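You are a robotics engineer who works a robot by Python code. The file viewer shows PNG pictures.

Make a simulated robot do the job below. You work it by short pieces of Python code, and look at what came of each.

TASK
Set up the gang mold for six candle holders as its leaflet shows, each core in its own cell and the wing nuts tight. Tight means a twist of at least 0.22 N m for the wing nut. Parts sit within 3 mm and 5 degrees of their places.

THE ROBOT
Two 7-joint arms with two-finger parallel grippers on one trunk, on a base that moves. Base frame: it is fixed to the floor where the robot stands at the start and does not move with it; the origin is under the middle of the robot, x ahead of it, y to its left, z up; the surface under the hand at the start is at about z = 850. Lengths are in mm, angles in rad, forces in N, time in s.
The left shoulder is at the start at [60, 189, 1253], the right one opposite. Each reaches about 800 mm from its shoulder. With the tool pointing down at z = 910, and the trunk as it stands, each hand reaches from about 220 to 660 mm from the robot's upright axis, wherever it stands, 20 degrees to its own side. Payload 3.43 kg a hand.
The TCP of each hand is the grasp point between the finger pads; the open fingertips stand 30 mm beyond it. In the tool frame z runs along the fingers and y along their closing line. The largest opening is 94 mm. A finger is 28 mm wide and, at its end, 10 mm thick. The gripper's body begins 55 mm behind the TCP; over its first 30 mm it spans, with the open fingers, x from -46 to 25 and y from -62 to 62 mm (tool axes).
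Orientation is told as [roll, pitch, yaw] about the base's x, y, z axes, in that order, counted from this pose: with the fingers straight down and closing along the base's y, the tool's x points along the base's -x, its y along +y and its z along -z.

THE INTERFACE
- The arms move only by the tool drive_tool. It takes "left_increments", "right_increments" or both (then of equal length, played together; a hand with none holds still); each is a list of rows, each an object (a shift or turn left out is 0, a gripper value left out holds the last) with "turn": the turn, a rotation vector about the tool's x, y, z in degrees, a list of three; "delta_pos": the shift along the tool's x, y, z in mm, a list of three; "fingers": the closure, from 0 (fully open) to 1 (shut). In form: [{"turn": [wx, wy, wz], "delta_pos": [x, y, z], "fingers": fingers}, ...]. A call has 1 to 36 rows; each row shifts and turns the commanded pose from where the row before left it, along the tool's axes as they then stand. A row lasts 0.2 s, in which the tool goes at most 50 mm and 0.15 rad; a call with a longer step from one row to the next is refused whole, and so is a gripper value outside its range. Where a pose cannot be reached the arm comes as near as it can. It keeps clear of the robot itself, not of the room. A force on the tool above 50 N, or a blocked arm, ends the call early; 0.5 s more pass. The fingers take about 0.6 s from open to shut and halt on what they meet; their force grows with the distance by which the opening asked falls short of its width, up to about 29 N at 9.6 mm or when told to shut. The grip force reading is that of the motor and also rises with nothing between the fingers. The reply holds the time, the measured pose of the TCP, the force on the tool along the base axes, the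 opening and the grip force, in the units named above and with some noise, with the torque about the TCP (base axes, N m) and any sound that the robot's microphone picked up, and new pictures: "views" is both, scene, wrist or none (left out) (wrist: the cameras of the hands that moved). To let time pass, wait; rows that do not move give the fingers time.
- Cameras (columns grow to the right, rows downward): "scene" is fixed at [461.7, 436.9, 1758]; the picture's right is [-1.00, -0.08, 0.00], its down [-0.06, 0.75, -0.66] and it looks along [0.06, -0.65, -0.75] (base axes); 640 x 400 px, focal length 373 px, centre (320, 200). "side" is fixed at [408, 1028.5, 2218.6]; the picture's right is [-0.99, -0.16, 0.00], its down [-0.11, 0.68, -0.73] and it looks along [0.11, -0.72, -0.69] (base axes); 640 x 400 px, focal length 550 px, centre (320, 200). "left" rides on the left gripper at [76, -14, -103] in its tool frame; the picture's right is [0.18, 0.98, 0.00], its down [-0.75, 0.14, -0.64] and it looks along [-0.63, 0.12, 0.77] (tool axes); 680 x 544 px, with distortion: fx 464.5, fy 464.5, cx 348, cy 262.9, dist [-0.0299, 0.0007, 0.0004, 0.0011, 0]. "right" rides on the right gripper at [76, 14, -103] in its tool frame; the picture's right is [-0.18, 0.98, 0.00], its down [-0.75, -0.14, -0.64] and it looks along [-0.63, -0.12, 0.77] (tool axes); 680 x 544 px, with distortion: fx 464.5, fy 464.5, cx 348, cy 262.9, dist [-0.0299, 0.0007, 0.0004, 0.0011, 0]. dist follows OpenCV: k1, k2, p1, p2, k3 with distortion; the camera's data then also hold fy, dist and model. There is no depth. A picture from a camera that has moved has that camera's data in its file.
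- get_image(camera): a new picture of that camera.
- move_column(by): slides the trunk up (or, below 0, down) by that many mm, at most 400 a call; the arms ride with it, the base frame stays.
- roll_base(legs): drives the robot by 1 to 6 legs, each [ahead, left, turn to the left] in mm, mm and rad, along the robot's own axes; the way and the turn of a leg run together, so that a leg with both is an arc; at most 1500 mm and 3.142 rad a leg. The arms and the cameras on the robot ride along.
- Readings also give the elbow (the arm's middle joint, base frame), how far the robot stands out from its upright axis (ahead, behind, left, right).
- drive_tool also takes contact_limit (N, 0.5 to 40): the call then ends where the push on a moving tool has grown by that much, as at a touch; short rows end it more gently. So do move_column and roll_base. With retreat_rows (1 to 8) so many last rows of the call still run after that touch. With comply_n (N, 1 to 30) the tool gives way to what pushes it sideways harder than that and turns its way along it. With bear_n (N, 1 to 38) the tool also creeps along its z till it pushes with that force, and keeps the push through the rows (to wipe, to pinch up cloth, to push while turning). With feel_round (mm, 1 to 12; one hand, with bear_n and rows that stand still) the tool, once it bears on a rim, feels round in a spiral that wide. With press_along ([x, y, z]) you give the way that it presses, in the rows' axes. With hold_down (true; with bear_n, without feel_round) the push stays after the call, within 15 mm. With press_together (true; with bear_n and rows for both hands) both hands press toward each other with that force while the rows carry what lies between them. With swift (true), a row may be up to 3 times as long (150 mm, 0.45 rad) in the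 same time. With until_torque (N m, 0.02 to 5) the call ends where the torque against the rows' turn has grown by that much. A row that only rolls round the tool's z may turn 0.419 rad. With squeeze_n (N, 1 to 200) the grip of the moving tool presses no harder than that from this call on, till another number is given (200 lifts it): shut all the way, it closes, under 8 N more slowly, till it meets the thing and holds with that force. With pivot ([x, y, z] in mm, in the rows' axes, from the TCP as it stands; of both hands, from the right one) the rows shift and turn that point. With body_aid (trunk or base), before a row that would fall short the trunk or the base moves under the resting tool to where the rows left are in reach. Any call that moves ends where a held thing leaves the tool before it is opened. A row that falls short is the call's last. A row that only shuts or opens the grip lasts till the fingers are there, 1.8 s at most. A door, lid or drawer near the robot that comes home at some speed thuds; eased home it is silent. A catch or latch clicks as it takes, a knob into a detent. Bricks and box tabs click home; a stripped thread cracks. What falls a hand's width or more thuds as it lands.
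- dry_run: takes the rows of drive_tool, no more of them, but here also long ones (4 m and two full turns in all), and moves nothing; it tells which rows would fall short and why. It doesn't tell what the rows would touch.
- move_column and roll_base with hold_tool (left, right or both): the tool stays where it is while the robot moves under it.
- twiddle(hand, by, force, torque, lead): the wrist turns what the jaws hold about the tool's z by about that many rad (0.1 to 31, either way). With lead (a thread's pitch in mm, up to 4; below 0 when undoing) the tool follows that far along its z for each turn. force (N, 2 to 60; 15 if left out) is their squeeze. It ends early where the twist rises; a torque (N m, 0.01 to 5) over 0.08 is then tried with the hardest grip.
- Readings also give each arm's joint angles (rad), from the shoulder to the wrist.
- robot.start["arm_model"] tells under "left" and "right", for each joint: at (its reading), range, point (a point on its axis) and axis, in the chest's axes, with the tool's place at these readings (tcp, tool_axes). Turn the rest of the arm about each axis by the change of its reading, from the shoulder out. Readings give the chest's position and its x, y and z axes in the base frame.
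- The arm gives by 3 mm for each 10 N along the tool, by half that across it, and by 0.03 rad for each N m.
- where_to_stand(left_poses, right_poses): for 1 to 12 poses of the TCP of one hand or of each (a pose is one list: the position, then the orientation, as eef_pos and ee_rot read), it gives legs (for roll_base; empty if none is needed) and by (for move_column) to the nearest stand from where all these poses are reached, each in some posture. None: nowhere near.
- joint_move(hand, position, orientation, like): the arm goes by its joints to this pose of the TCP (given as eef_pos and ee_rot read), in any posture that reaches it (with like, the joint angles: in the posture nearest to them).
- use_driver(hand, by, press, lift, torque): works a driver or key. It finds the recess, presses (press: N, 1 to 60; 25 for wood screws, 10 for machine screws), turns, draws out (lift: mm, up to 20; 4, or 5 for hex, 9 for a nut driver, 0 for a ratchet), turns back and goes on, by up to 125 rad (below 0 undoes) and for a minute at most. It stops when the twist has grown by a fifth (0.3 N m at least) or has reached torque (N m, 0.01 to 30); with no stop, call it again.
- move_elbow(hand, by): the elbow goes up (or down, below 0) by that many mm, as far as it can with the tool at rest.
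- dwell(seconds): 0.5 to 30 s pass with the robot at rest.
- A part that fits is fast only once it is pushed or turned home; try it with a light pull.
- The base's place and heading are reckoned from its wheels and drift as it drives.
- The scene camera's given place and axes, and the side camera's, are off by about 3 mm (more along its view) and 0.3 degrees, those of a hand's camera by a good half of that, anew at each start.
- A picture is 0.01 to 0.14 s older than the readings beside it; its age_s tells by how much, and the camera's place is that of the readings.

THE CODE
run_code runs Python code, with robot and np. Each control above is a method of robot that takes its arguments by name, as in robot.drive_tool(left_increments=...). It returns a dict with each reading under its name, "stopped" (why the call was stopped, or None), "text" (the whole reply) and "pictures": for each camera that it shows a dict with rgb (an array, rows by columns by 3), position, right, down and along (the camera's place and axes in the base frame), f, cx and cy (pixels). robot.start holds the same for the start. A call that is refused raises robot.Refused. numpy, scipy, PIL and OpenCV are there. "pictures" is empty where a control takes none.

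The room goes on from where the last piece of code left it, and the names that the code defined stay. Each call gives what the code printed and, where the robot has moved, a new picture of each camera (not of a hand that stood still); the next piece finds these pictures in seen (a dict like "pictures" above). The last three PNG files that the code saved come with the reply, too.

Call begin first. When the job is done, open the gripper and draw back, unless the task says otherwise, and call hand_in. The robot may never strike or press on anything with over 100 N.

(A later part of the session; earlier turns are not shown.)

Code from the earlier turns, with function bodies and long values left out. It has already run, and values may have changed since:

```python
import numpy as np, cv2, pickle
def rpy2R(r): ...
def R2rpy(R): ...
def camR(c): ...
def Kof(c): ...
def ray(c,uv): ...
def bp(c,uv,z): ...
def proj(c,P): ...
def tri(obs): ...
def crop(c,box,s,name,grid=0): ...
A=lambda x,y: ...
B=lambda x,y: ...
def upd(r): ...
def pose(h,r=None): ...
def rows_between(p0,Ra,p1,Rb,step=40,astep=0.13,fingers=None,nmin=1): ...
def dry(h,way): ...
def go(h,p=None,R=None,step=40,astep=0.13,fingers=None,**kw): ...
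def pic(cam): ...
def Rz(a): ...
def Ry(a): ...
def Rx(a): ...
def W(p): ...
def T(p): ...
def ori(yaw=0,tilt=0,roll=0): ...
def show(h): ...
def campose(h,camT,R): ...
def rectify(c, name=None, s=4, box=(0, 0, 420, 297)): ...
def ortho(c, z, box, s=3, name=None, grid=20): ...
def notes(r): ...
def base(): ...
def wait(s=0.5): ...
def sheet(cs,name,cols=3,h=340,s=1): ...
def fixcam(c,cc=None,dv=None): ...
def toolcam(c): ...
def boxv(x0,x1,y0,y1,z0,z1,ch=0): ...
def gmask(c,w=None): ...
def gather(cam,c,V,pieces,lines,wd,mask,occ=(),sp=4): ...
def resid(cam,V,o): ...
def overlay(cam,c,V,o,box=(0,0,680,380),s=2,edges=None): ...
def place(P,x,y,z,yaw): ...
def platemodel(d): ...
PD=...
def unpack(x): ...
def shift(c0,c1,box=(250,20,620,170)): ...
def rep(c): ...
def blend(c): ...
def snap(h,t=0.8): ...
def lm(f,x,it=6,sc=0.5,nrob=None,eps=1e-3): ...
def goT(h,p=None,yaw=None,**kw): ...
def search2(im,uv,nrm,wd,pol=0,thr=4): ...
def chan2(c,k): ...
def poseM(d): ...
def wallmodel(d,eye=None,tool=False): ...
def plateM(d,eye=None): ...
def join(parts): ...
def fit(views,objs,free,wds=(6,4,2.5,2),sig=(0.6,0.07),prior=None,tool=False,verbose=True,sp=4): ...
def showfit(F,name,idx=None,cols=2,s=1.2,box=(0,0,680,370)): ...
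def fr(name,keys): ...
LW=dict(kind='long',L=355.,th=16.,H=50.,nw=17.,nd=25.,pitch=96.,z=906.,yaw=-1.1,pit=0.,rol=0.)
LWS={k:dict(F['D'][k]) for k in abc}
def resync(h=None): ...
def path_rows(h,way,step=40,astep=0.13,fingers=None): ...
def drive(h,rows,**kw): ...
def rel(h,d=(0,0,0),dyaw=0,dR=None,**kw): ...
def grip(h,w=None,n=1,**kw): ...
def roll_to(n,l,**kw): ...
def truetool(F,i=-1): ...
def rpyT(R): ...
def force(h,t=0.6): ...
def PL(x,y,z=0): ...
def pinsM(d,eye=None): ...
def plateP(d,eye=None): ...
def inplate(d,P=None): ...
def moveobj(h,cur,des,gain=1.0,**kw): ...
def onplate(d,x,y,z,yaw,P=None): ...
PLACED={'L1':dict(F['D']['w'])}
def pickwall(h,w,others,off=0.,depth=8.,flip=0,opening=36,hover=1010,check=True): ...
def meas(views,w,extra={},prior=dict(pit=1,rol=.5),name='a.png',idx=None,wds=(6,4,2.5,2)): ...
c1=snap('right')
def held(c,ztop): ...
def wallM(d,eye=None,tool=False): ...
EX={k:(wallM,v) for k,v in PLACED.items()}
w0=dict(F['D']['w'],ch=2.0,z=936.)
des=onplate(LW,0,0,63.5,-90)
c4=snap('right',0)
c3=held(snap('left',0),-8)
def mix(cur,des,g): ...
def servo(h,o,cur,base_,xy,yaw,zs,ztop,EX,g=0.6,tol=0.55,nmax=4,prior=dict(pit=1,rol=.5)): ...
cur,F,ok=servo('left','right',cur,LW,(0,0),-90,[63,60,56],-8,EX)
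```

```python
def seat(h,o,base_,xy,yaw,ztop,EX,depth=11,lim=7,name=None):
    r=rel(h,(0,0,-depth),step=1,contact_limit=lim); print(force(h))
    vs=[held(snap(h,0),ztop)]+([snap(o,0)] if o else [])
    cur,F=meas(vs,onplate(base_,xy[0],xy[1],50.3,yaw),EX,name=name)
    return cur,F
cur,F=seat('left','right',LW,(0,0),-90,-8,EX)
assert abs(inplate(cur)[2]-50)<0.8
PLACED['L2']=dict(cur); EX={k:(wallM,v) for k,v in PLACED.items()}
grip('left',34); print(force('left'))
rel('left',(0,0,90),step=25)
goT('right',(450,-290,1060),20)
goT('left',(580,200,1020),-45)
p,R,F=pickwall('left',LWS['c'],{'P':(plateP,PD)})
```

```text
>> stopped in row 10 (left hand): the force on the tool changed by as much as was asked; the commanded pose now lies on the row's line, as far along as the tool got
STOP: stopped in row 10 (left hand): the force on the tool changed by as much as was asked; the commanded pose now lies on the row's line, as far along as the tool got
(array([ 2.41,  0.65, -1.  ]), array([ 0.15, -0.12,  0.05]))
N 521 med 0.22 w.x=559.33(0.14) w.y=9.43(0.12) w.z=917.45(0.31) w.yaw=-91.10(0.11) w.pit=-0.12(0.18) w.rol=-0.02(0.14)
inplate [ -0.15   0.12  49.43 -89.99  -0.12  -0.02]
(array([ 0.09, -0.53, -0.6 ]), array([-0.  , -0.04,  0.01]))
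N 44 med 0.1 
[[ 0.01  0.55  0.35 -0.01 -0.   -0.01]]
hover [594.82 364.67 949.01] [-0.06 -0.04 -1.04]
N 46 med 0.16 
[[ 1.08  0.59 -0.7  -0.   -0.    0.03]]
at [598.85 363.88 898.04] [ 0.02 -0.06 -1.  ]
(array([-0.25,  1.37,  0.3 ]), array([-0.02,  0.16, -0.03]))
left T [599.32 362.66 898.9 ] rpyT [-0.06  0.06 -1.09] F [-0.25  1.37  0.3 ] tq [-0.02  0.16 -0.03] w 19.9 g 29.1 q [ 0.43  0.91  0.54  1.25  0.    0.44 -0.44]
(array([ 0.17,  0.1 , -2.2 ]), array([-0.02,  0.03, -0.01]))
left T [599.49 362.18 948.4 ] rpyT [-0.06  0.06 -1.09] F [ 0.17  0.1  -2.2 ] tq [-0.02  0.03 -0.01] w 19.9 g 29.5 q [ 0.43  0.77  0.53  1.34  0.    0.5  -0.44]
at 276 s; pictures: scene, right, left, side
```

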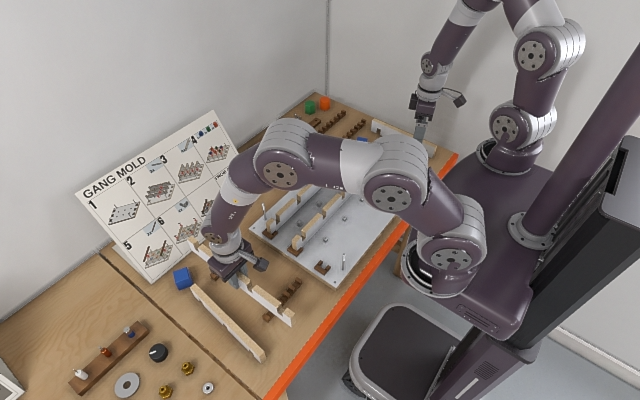

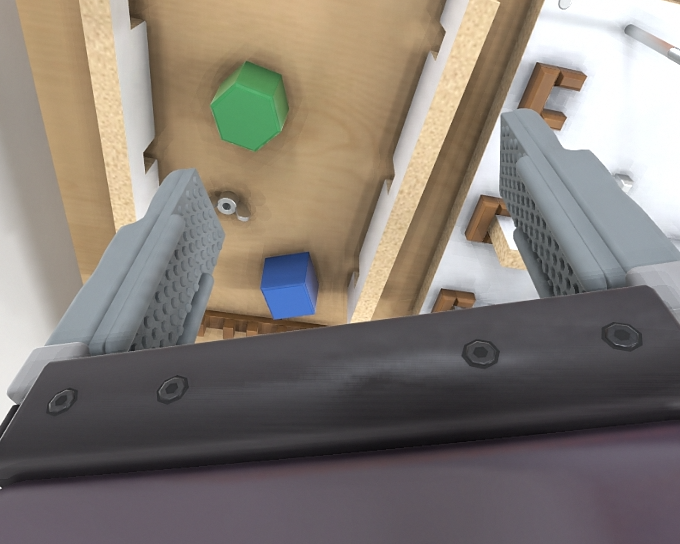

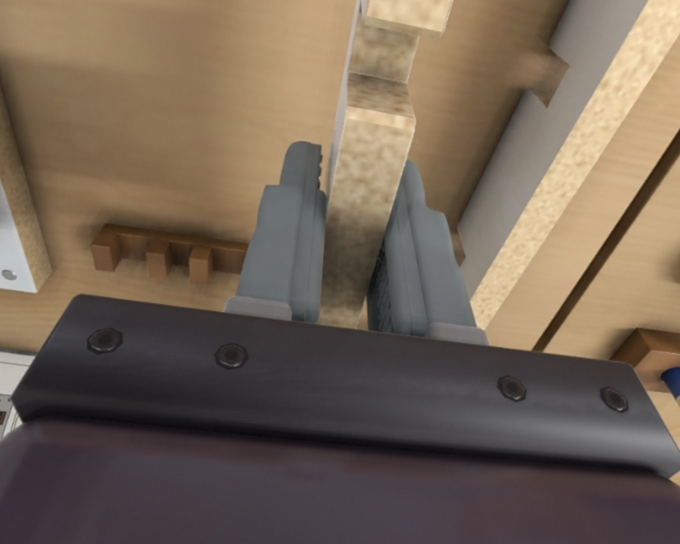

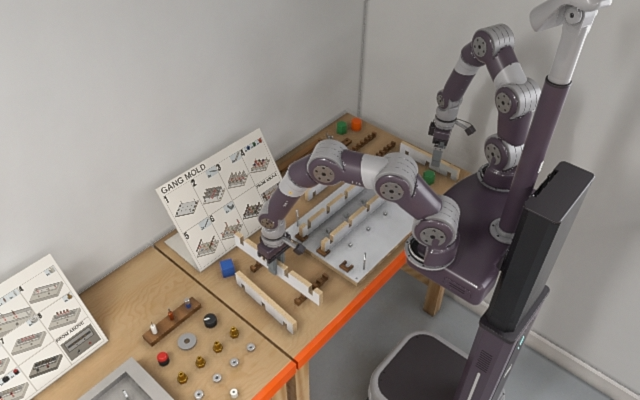

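```python
goT('left',(595,350,1028),-1,step=20)
goT('left',(560,150,1028),-25,step=20,astep=0.08)
des=onplate(LW,-96.05,0,67,-90)
goT('left',(540,30,1028),des['yaw'],step=20,astep=0.08)
goT('left',(des['x'],des['y']-3,1020),des['yaw'],step=20)
goT('left',(des['x'],des['y']-3,des['z']-8.5),des['yaw'],step=15,contact_limit=5)
goT('right',(450,-180,1025),60); c1=snap('right')
goT('right',(415,-140,1025),25); c4=snap('right'); c3=held(snap('left'),-8)
cur,F=meas([c1,c4,c3],des,EX,wds=(8,6,4,2.5,2))
```

```text
N 940 med 0.22 w.x=464.52(0.13) w.y=11.46(0.11) w.z=934.97(0.28) w.yaw=-91.09(0.07) w.pit=-0.13(0.18) w.rol=0.46(0.12)
inplate [-94.98   0.32  66.94 -89.99  -0.13   0.46]
at 295 s; pictures: scene, right, left, side, a.png
```

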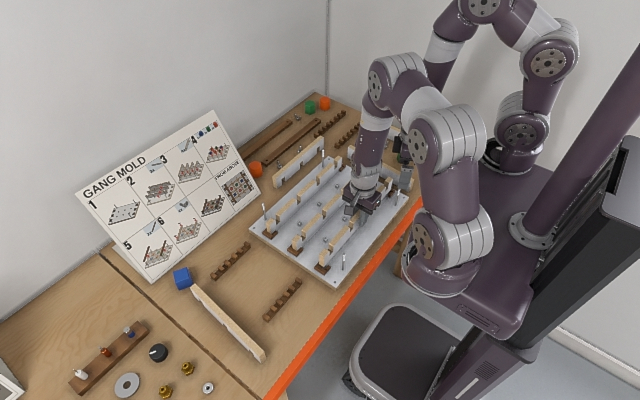

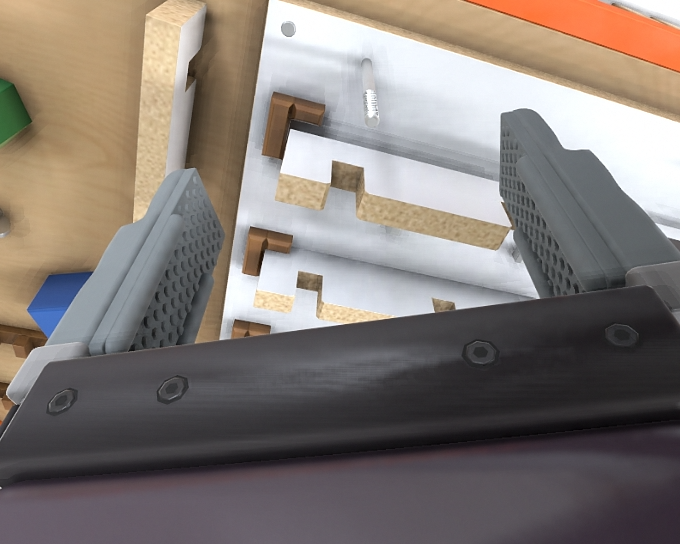

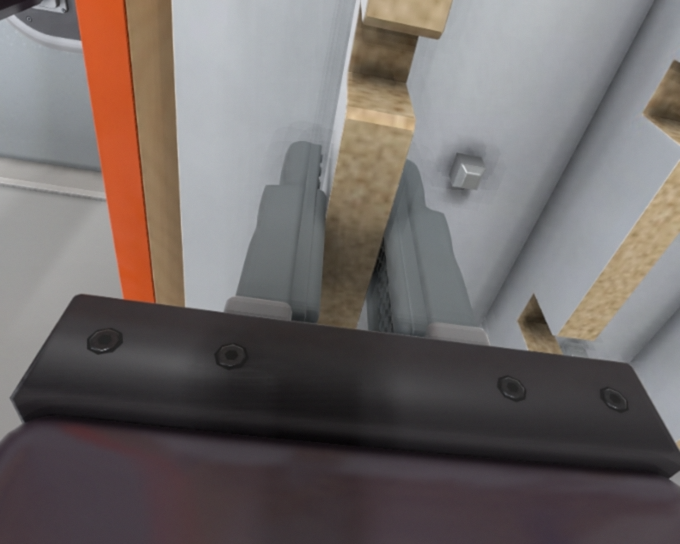

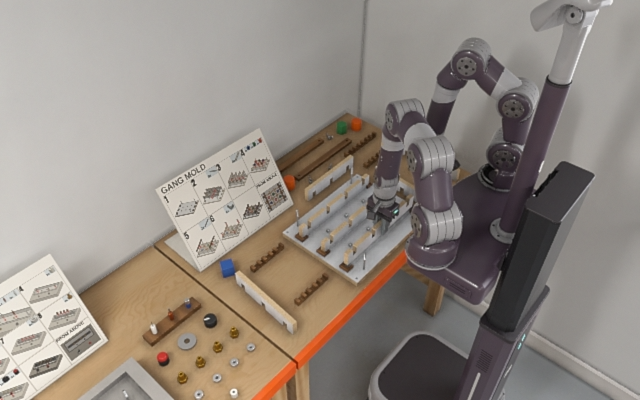

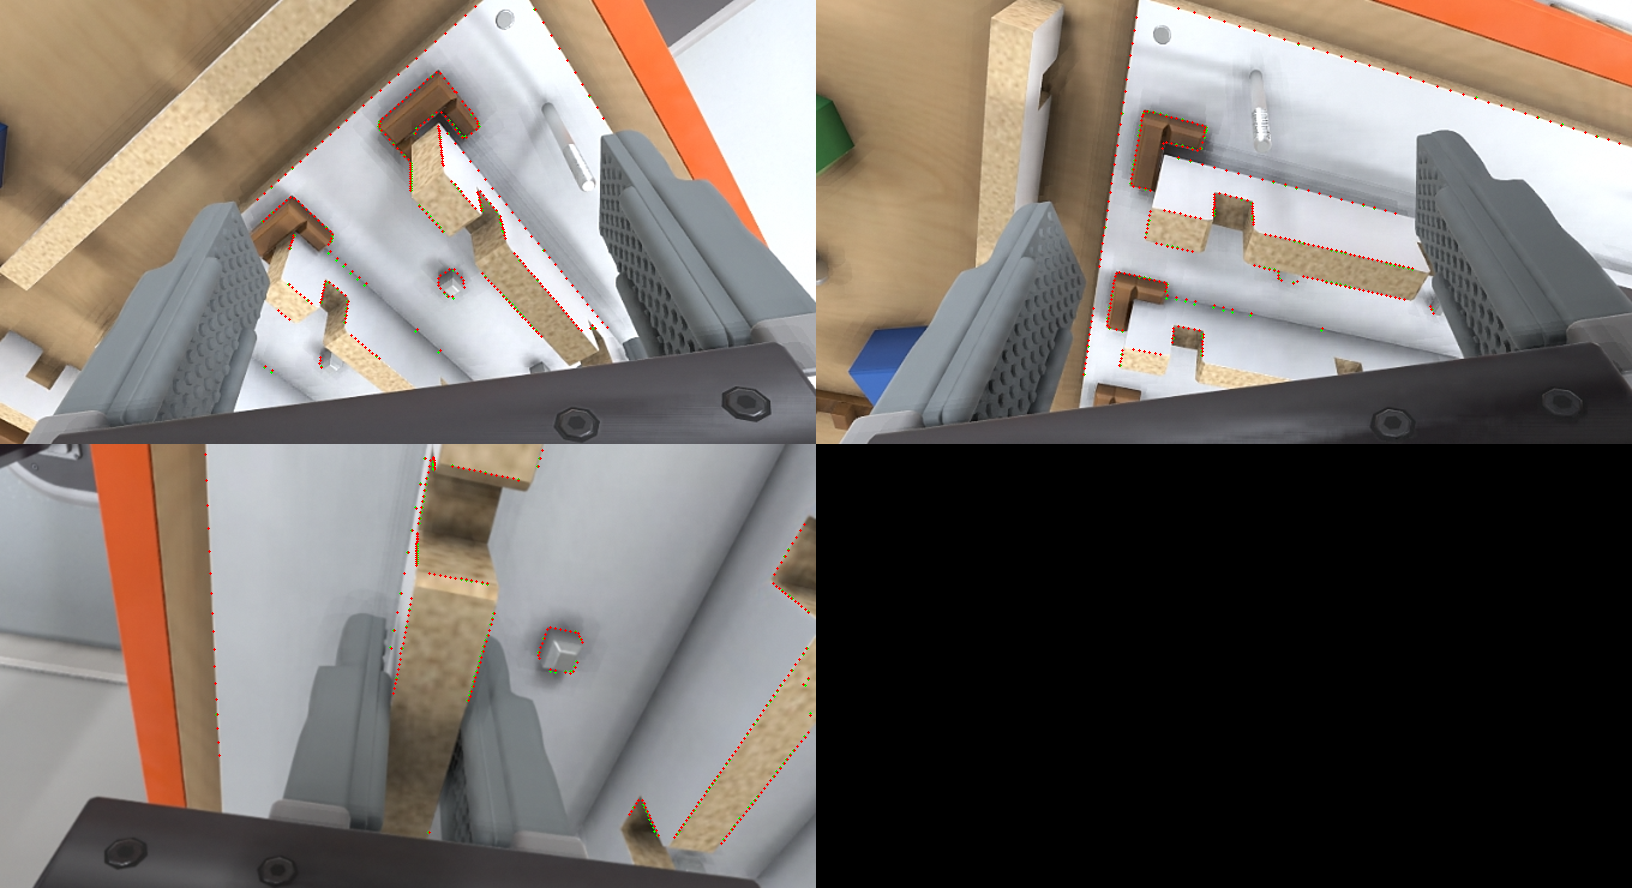

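```python
cur,F,ok=servo('left','right',cur,LW,(-96.05,0.2),-90,[63,60,56],-8,EX)
assert ok
cur,F=seat('left','right',LW,(-96.05,0.2),-90,-8,EX)
assert abs(inplate(cur)[2]-50)<0.8
PLACED['L3']=dict(cur); EX={k:(wallM,v) for k,v in PLACED.items()}
grip('left',34); print(force('left'))
rel('left',(0,0,110),step=25)
goT('left',(500,200,1030),-45); grip('left',94)
VC=[]
for p,y in [((450,380,1050),0),((590,400,1030),0),((560,330,1040),60)]:
    goT('left',p,y); VC.append(snap('left'))
sheet([ortho(fixcam(c),900,(400,790,370,490),2.4) for c in VC],'a.png',3)
```

```text
z 63 err [ 0.09 -0.65 63.09  0.18 -0.16  0.08] F [-0.26  0.43 -2.1 ] [ 0.01 -0.01 -0.02] med 0.22
z 63 err [ 0.08 -0.63 63.08  0.18 -0.13  0.05] F [-0.14  0.62 -1.8 ] [-0.01  0.02  0.01] med 0.22
z 63 err [-0.12  0.55 62.84  0.18 -0.15  0.06] F [-0.5   0.05 -1.6 ] [-0.02 -0.01  0.  ] med 0.24
z 60 err [-0.02 -1.11 59.55  0.01  0.37  0.06] F [ 1.61  0.63 -1.8 ] [-0.12 -0.05  0.13] med 0.21
z 60 err [-0.09 -1.08 59.53  0.05  0.38  0.05] F [ 0.27 -0.07 -1.6 ] [-0.14 -0.04  0.17] med 0.22
z 60 err [-0.03  0.2  60.38 -0.3   0.04 -0.28] F [-0.64  0.08 -0.3 ] [-0.06 -0.02  0.03] med 0.24
z 60 err [-0.74 -0.   59.97  0.16 -0.    0.  ] F [ 0.03  0.14 -1.6 ] [ 0.04  0.01 -0.01] med 0.22
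z 56 err [ 0.75 -0.07 55.63  0.17  0.02  0.01] F [-1.02 -0.63 -2.4 ] [ 0.01  0.02 -0.02] med 0.23
z 56 err [ 0.42 -0.29 56.32  0.15 -0.04  0.04] F [ 0.02 -0.22 -2.6 ] [ 0.01 -0.01  0.  ] med 0.22
  >> stopped in row 11 (left hand): the force on the tool changed by as much as was asked; the commanded pose now lies on the row's line, as far along as the tool got
STOP: stopped in row 11 (left hand): the force on the tool changed by as much as was asked; the commanded pose now lies on the row's line, as far along as the tool got
(array([ 0.15, -1.2 , -2.1 ]), array([0.07, 0.01, 0.05]))
N 503 med 0.19 w.x=463.83(0.16) w.y=11.66(0.14) w.z=916.91(0.36) w.yaw=-90.86(0.14) w.pit=-0.00(0.32) w.rol=-0.10(0.15)
inplate [-95.68   0.5   48.89 -89.76  -0.    -0.1 ]
Traceback (most recent call last):
  File "code41", line 5, in <module>
    assert abs(inplate(cur)[2]-50)<0.8
           ^^^^^^^^^^^^^^^^^^^^^^^^^^^
AssertionError
at 310 s; pictures: scene, left, side
```

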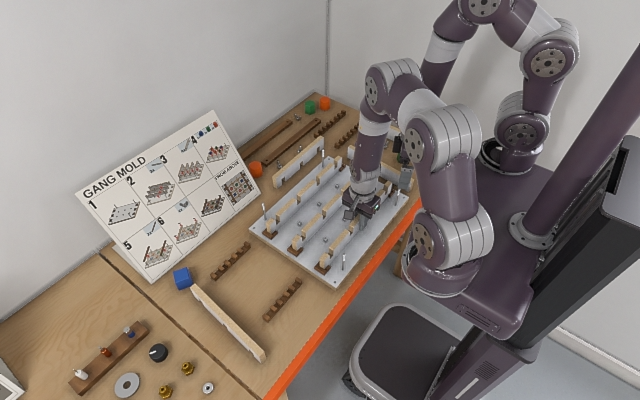

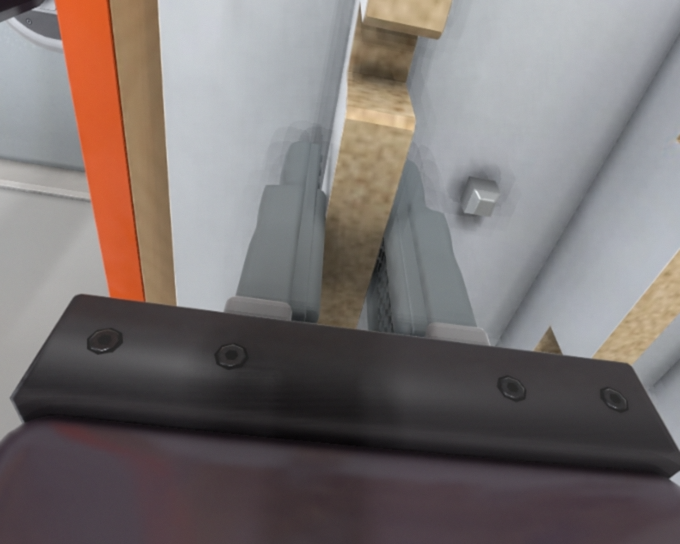

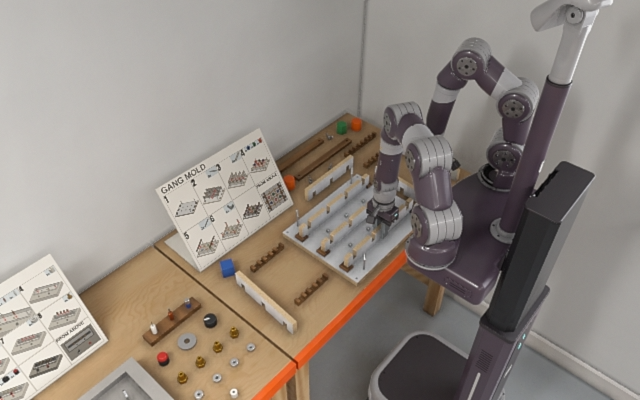

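```python
PLACED['L3']=dict(cur,z=918.)
grip('left',34); print(force('left'))
rel('left',(0,0,110),step=25); grip('left',94)
VP=[]
goT('left',(510,40,1040),-90); VP.append(snap('left'))
goT('left',(470,120,1060),0); VP.append(snap('left')); VP.append(snap('right',0))
VC=[]
for p,y in [((450,380,1050),0),((590,400,1030),0),((560,350,1040),70)]:
    goT('left',p,y); VC.append(snap('left'))
for k in PLACED: PLACED[k].update(z=918.,pit=0.,rol=0.)
F=fit(VP,dict({'P':(plateP,PD)},**{k:(wallM,v) for k,v in PLACED.items()}),[(o,k) for o in PLACED for k in ('x','y','yaw')]+[(tuple(PLACED),'z')])
for k in PLACED: PLACED[k]=dict(F['D'][k],z=918.); print(inplate(F['D'][k]))
EX={k:(wallM,v) for k,v in PLACED.items()}
sheet([ortho(fixcam(c),900,(400,790,370,490),2.4) for c in VC],'a.png',3)
```

```text
(array([-0.12, -0.19, -0.4 ]), array([-0.03,  0.02,  0.01]))
N 1346 med 0.29 L1.x=656.31(0.28) L1.y=7.74(0.24) L1.yaw=-91.27(0.16) L2.x=559.70(0.16) L2.y=9.33(0.13) L2.yaw=-91.00(0.05) L3.x=463.50(0.11) L3.y=11.69(0.12) L3.yaw=-91.08(0.04) L1.z=917.43(0.25)
[ 96.85   0.29  49.41 -90.16   0.     0.  ]
[  0.22   0.02  49.41 -89.9    0.     0.  ]
[-96.     0.52  49.41 -89.97   0.     0.  ]
at 328 s; pictures: scene, left, side, a.png
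```

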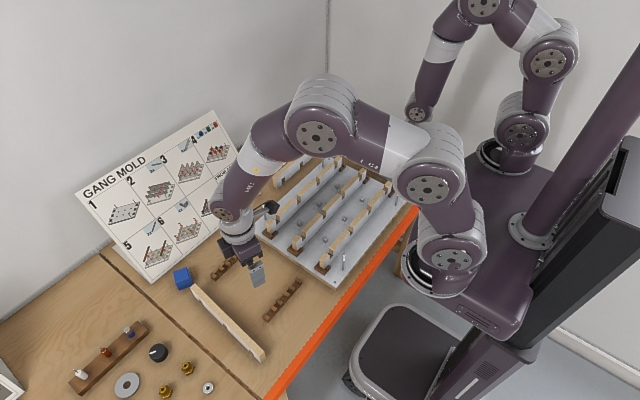

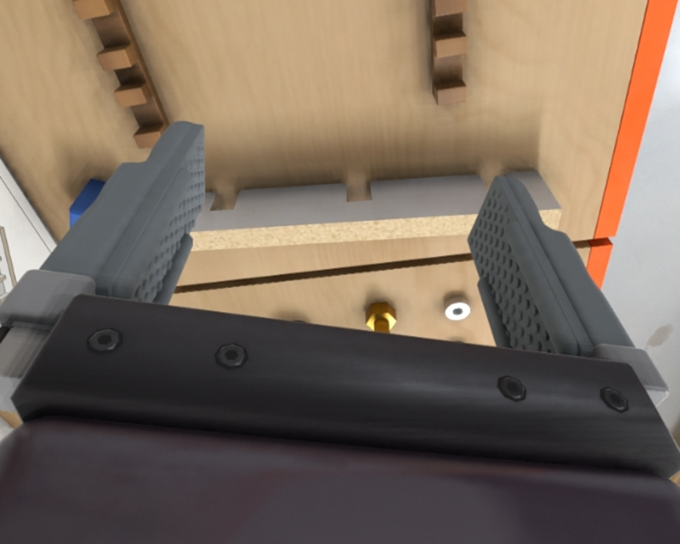

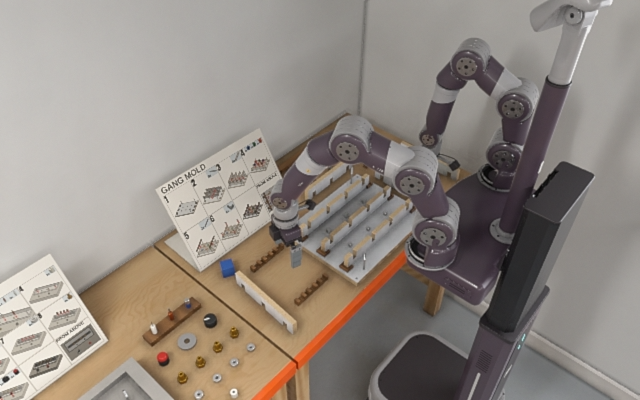

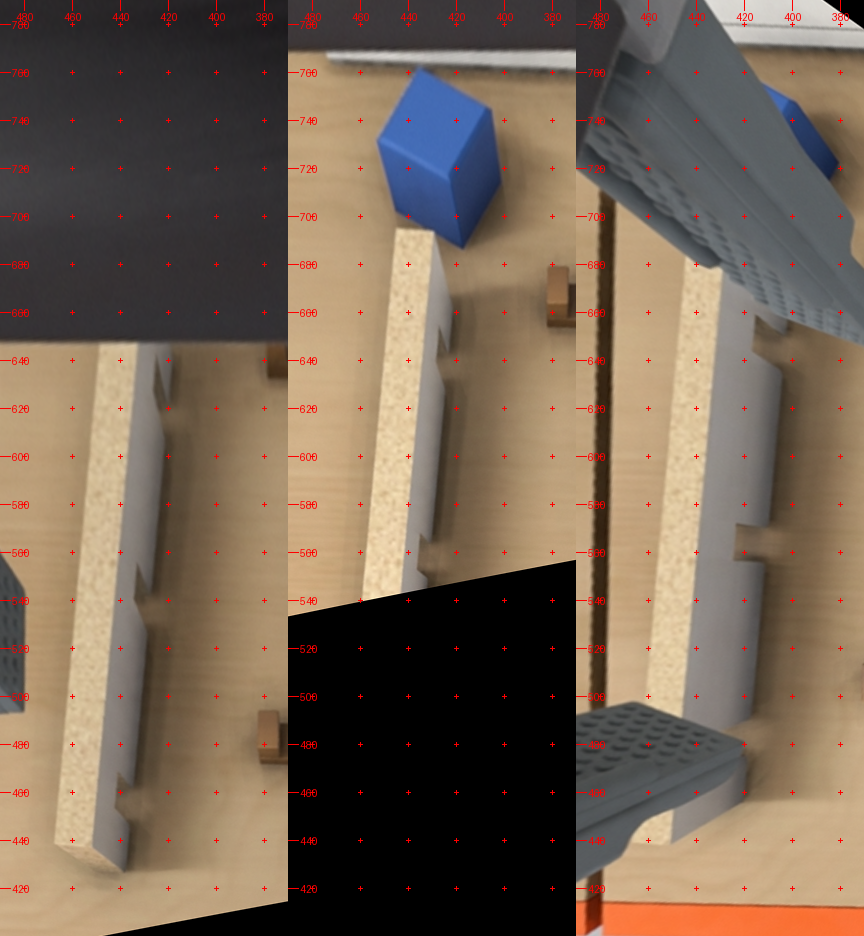

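```python
CW=dict(kind='cross',L=258.,th=16.,H=50.,nw=16.8,nd=25.,pitch=96.,z=900.,yaw=0.,pit=0.,rol=0.)
F=fit(VC,{'w':(wallM,dict(CW,x=567.,y=448.5,yaw=-5.1))},fr('w','x y z yaw L H nw nd'),verbose=2); C1=F['D']['w']; showfit(F,'a.png',cols=3,s=0.8)
VD=[]
for p,y in [((450,-300,1060),0),((590,-310,1030),0),((540,-290,1050),-70),((560,-330,1040),70)]:
    goT('right',p,y); VD.append(snap('right'))
sheet([ortho(fixcam(c),900,(390,790,-460,-190),1.5) for c in VD],'b.png',4)
```

```text
N 498 med 0.11 w.x=566.61(0.58) w.y=448.35(0.58) w.z=899.05(0.78) w.yaw=-5.24(0.07) w.L=257.92(0.63) w.H=49.59(0.28) w.nw=16.74(0.25) w.nd=24.88(0.42)
[[-0.09 -0.01  0.41  0.    0.   -0.01]
 [ 0.4  -0.63 -0.35 -0.02 -0.01  0.02]
 [-0.31  0.65 -0.06  0.04  0.03 -0.  ]]
at 340 s; pictures: scene, right, side, a.png, b.png
```

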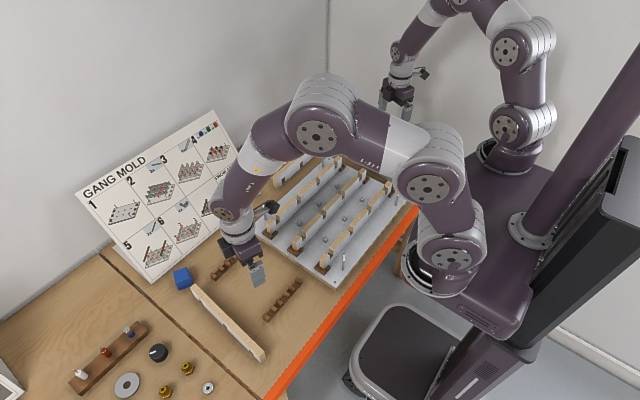

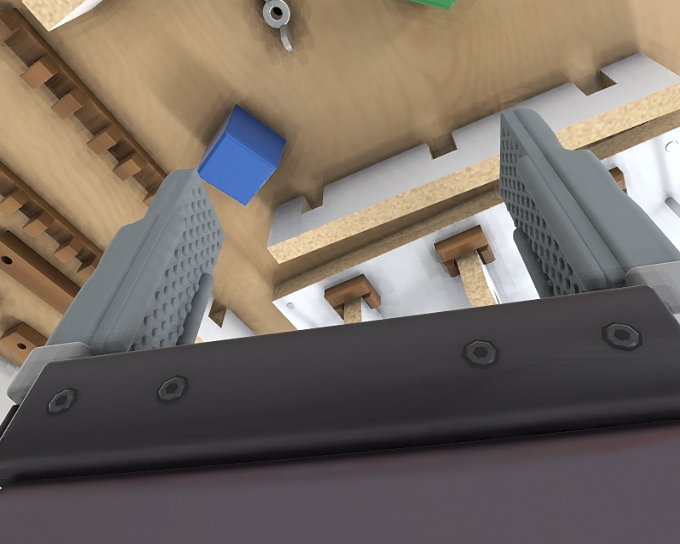

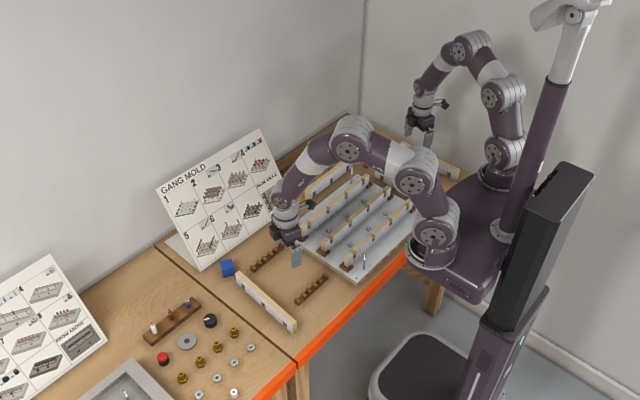

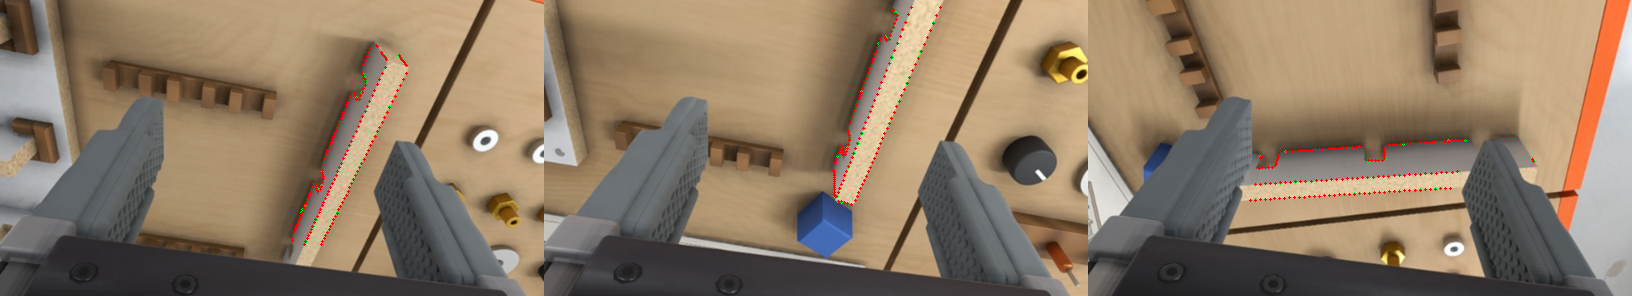

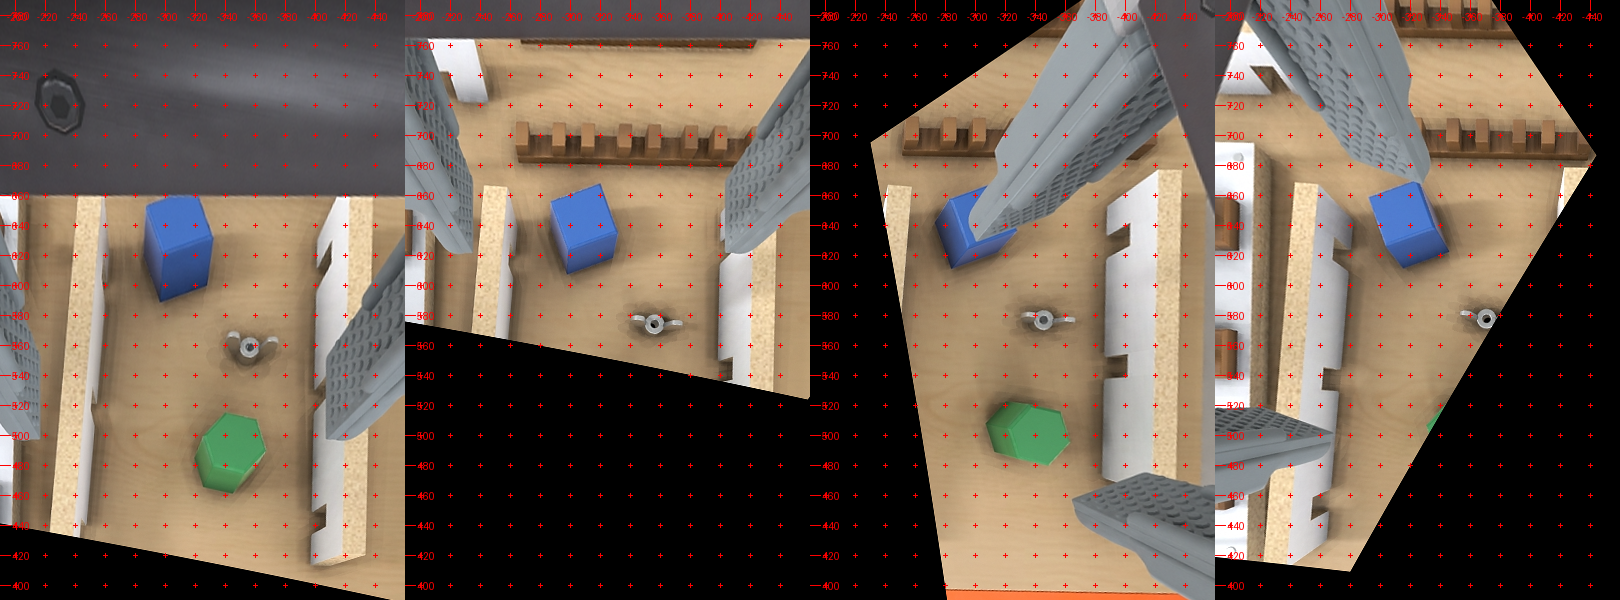

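```python
F=fit(VD,{'a':(wallM,dict(CW,x=538.5,y=-239.,yaw=-4.9)),'b':(wallM,dict(CW,x=548.,y=-427.5,yaw=-.7))},[(o,k) for o in 'ab' for k in ('x','y','yaw')]+[(('a','b'),'z')],verbose=2)
C3,C4=F['D']['a'],F['D']['b']
goT('right',(500,-200,1050),40)
C1=dict(C1,L=258.,H=50.,nw=16.8,nd=25.)
p,R,F=pickwall('left',C1,{},off=34,opening=40)
```

```text
N 930 med 0.17 a.x=538.80(0.49) a.y=-239.55(0.45) a.yaw=-4.79(0.07) b.x=548.86(0.48) b.y=-428.60(0.49) b.yaw=-1.05(0.08) a.z=899.22(0.51)
[[-0.44 -0.01 -0.27  0.03  0.07  0.07]
 [ 0.85 -0.11  0.01  0.02 -0.02  0.02]
 [ 0.55 -0.25  0.14  0.03  0.01 -0.03]
 [-0.96  0.36  0.12 -0.05  0.01 -0.06]]
N 27 med 0.1 
[[ 0.09  1.    0.15  0.01 -0.   -0.  ]]
hover [601.28 444.85 939.59] [-0.12  0.   -5.49]
N 19 med 0.1 
[[-0.   -0.04 -0.01 -0.   -0.    0.02]]
at [598.47 446.99 891.41] [-0.17  0.08 -5.03]
(array([ 0.36, -0.6 ,  0.9 ]), array([-0.01,  0.15,  0.04]))
left T [598.98 445.17 892.4 ] rpyT [ 0.11 -0.06 -5.04] F [ 0.36 -0.6   0.9 ] tq [-0.01  0.15  0.04] w 20.0 g 28.3 q [ 0.59  1.06  0.44  1.08  0.    0.55 -0.67]
(array([-0.24, -0.38, -1.4 ]), array([-0.02, -0.02, -0.02]))
left T [598.31 446.28 941.7 ] rpyT [ 0.11 -0.06 -5.04] F [-0.24 -0.38 -1.4 ] tq [-0.02 -0.02 -0.02] w 20.0 g 29.5 q [ 0.59  0.91  0.45  1.18  0.    0.6  -0.67]
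at 354 s; pictures: scene, right, left, side
```

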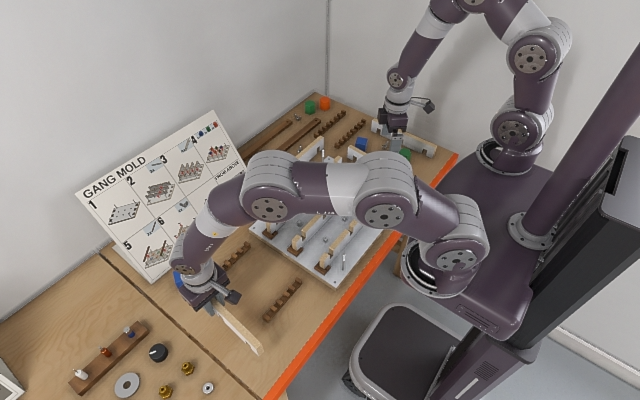

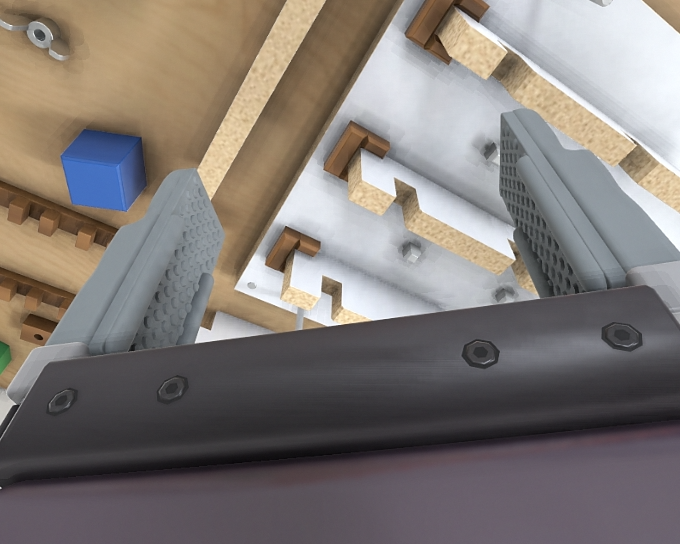

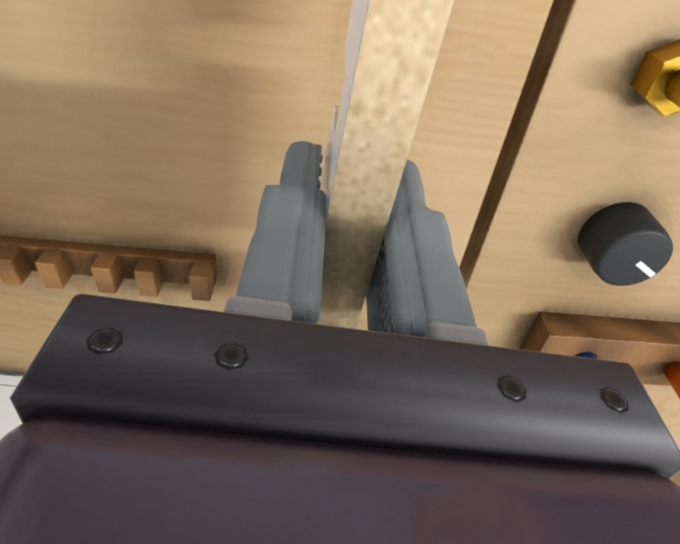

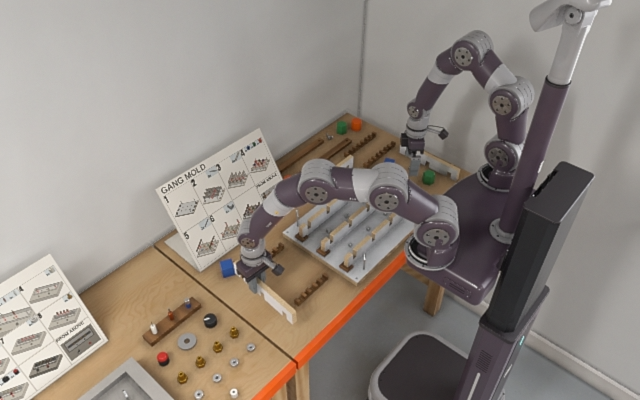

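```python
def tcp_for(des,off,depth):
    q=place([[off,0,-depth]],des['x'],des['y'],des['z'],des['yaw'])[0]; return q
des=onplate(CW,0,144.25,106,0); q=tcp_for(des,31.9,7.6)
goT('left',(598,440,1030),-5,step=20)
goT('left',(q[0],q[1],1030),des['yaw'],step=20)
goT('left',q,des['yaw'],step=15,contact_limit=5)
way=[(W([470,-60,1050]),ori(60,5)),(W([450,20,1030]),ori(60,12))]
print(dry('right',way))
drive('right',path_rows('right',way)); c1=snap('right')
go('right',W([520,10,1030]),ori(85,14)); c4=snap('right'); c3=held(snap('left'),-8)
cur,F=meas([c1,c4,c3],des,EX,wds=(8,6,4,2.5,2))
```

```text
every row is in reach
N 1458 med 0.27 w.x=562.53(0.18) w.y=153.51(0.16) w.z=973.75(0.23) w.yaw=-1.30(0.17) w.pit=0.70(0.22) w.rol=-0.77(0.15)
inplate [  0.27 144.24 105.72  -0.19   0.7   -0.77]
at 368 s; pictures: scene, right, left, side, a.png
```

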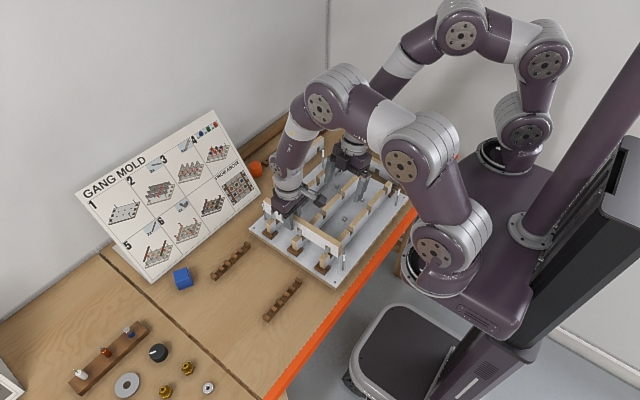

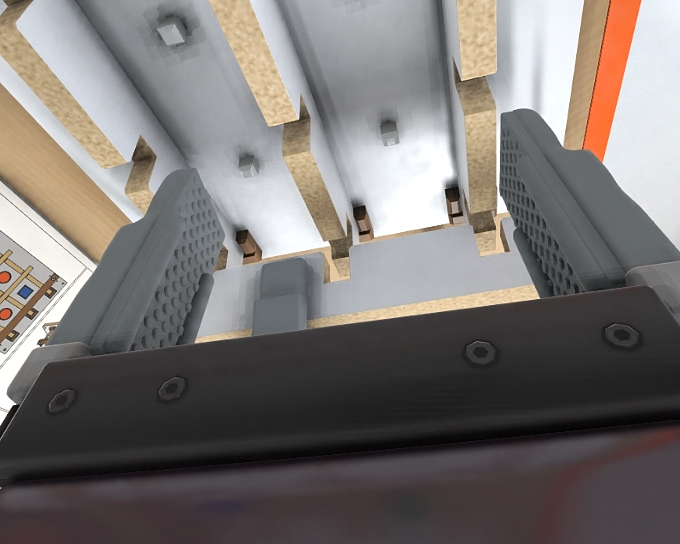

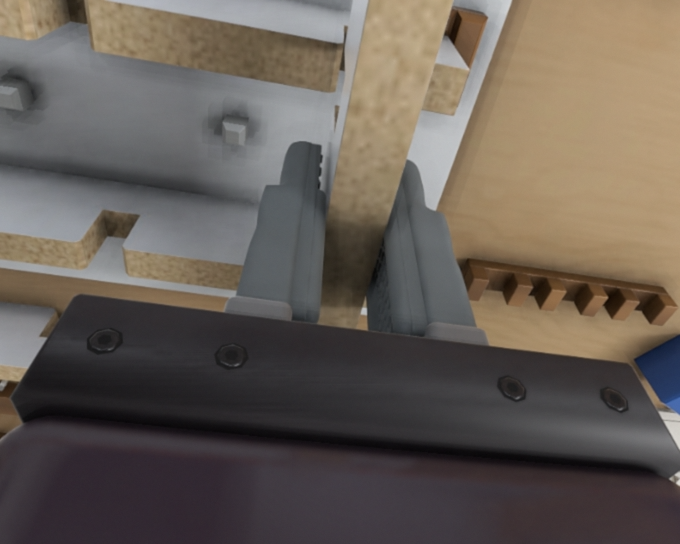

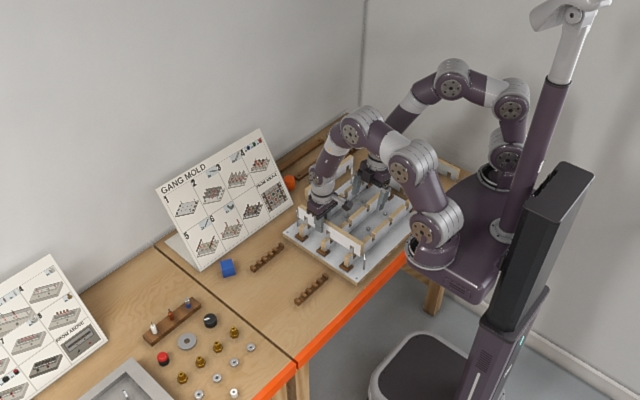

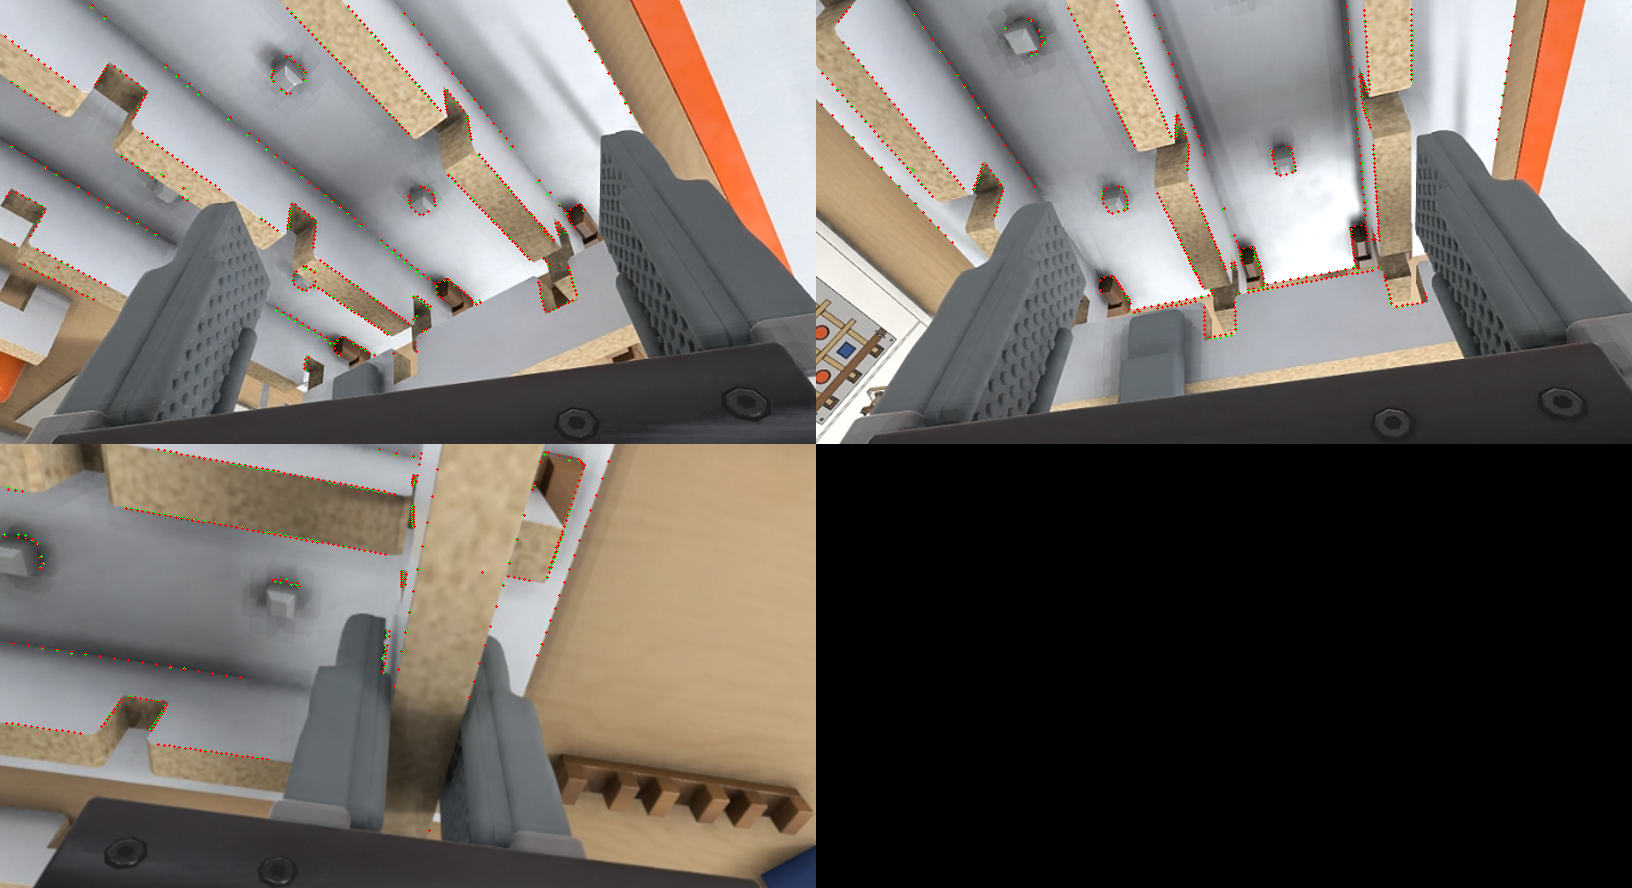

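```python
src=open('lib5.py').read(); i=src.index('def gather('); j=src.index('def resid(')
exec(src[i:j].replace('min(60,','min(200,'))
go('right',W([515,22,1035]),ori(85,16))
cur,F,ok=servo('left','right',cur,CW,(0.3,144.25),0,[102,92,80],-8,EX,nmax=3)
showfit(F,'a.png')
```

```text
z 102 err [ -0.21   0.53 102.65  -0.11  -0.08  -0.67] F [-0.65 -0.28 -1.2 ] [-0.01 -0.02 -0.01] med 0.22
z 92 err [ 0.12  0.17 91.6   0.27  0.01 -0.17] F [ 0.31  0.07 -1.6 ] [ 0.01 -0.02  0.02] med 0.22
z 92 err [ 0.18  0.17 91.63  0.27  0.05 -0.13] F [ 0.58  0.   -0.9 ] [ 0.01 -0.06  0.03] med 0.22
z 92 err [-0.45 -0.25 92.39 -0.26  0.01 -0.11] F [ 0.23  0.96 -0.8 ] [ 0.01 -0.05  0.02] med 0.22
z 80 err [-0.47 -0.63 80.13 -0.21 -0.05 -0.48] F [ 0.4   1.07 -1.2 ] [ 0.05 -0.04  0.03] med 0.23
z 80 err [-0.66 -1.18 79.23  0.22 -0.18  0.09] F [ 0.31 -0.51 -1.9 ] [ 0.01 -0.02 -0.04] med 0.23
z 80 err [-0.22 -0.89 80.89  0.25 -0.19  0.11] F [-1.08  0.04 -0.9 ] [-0.02 -0.02 -0.04] med 0.21
at 381 s; pictures: scene, right, left, side, a.png
```

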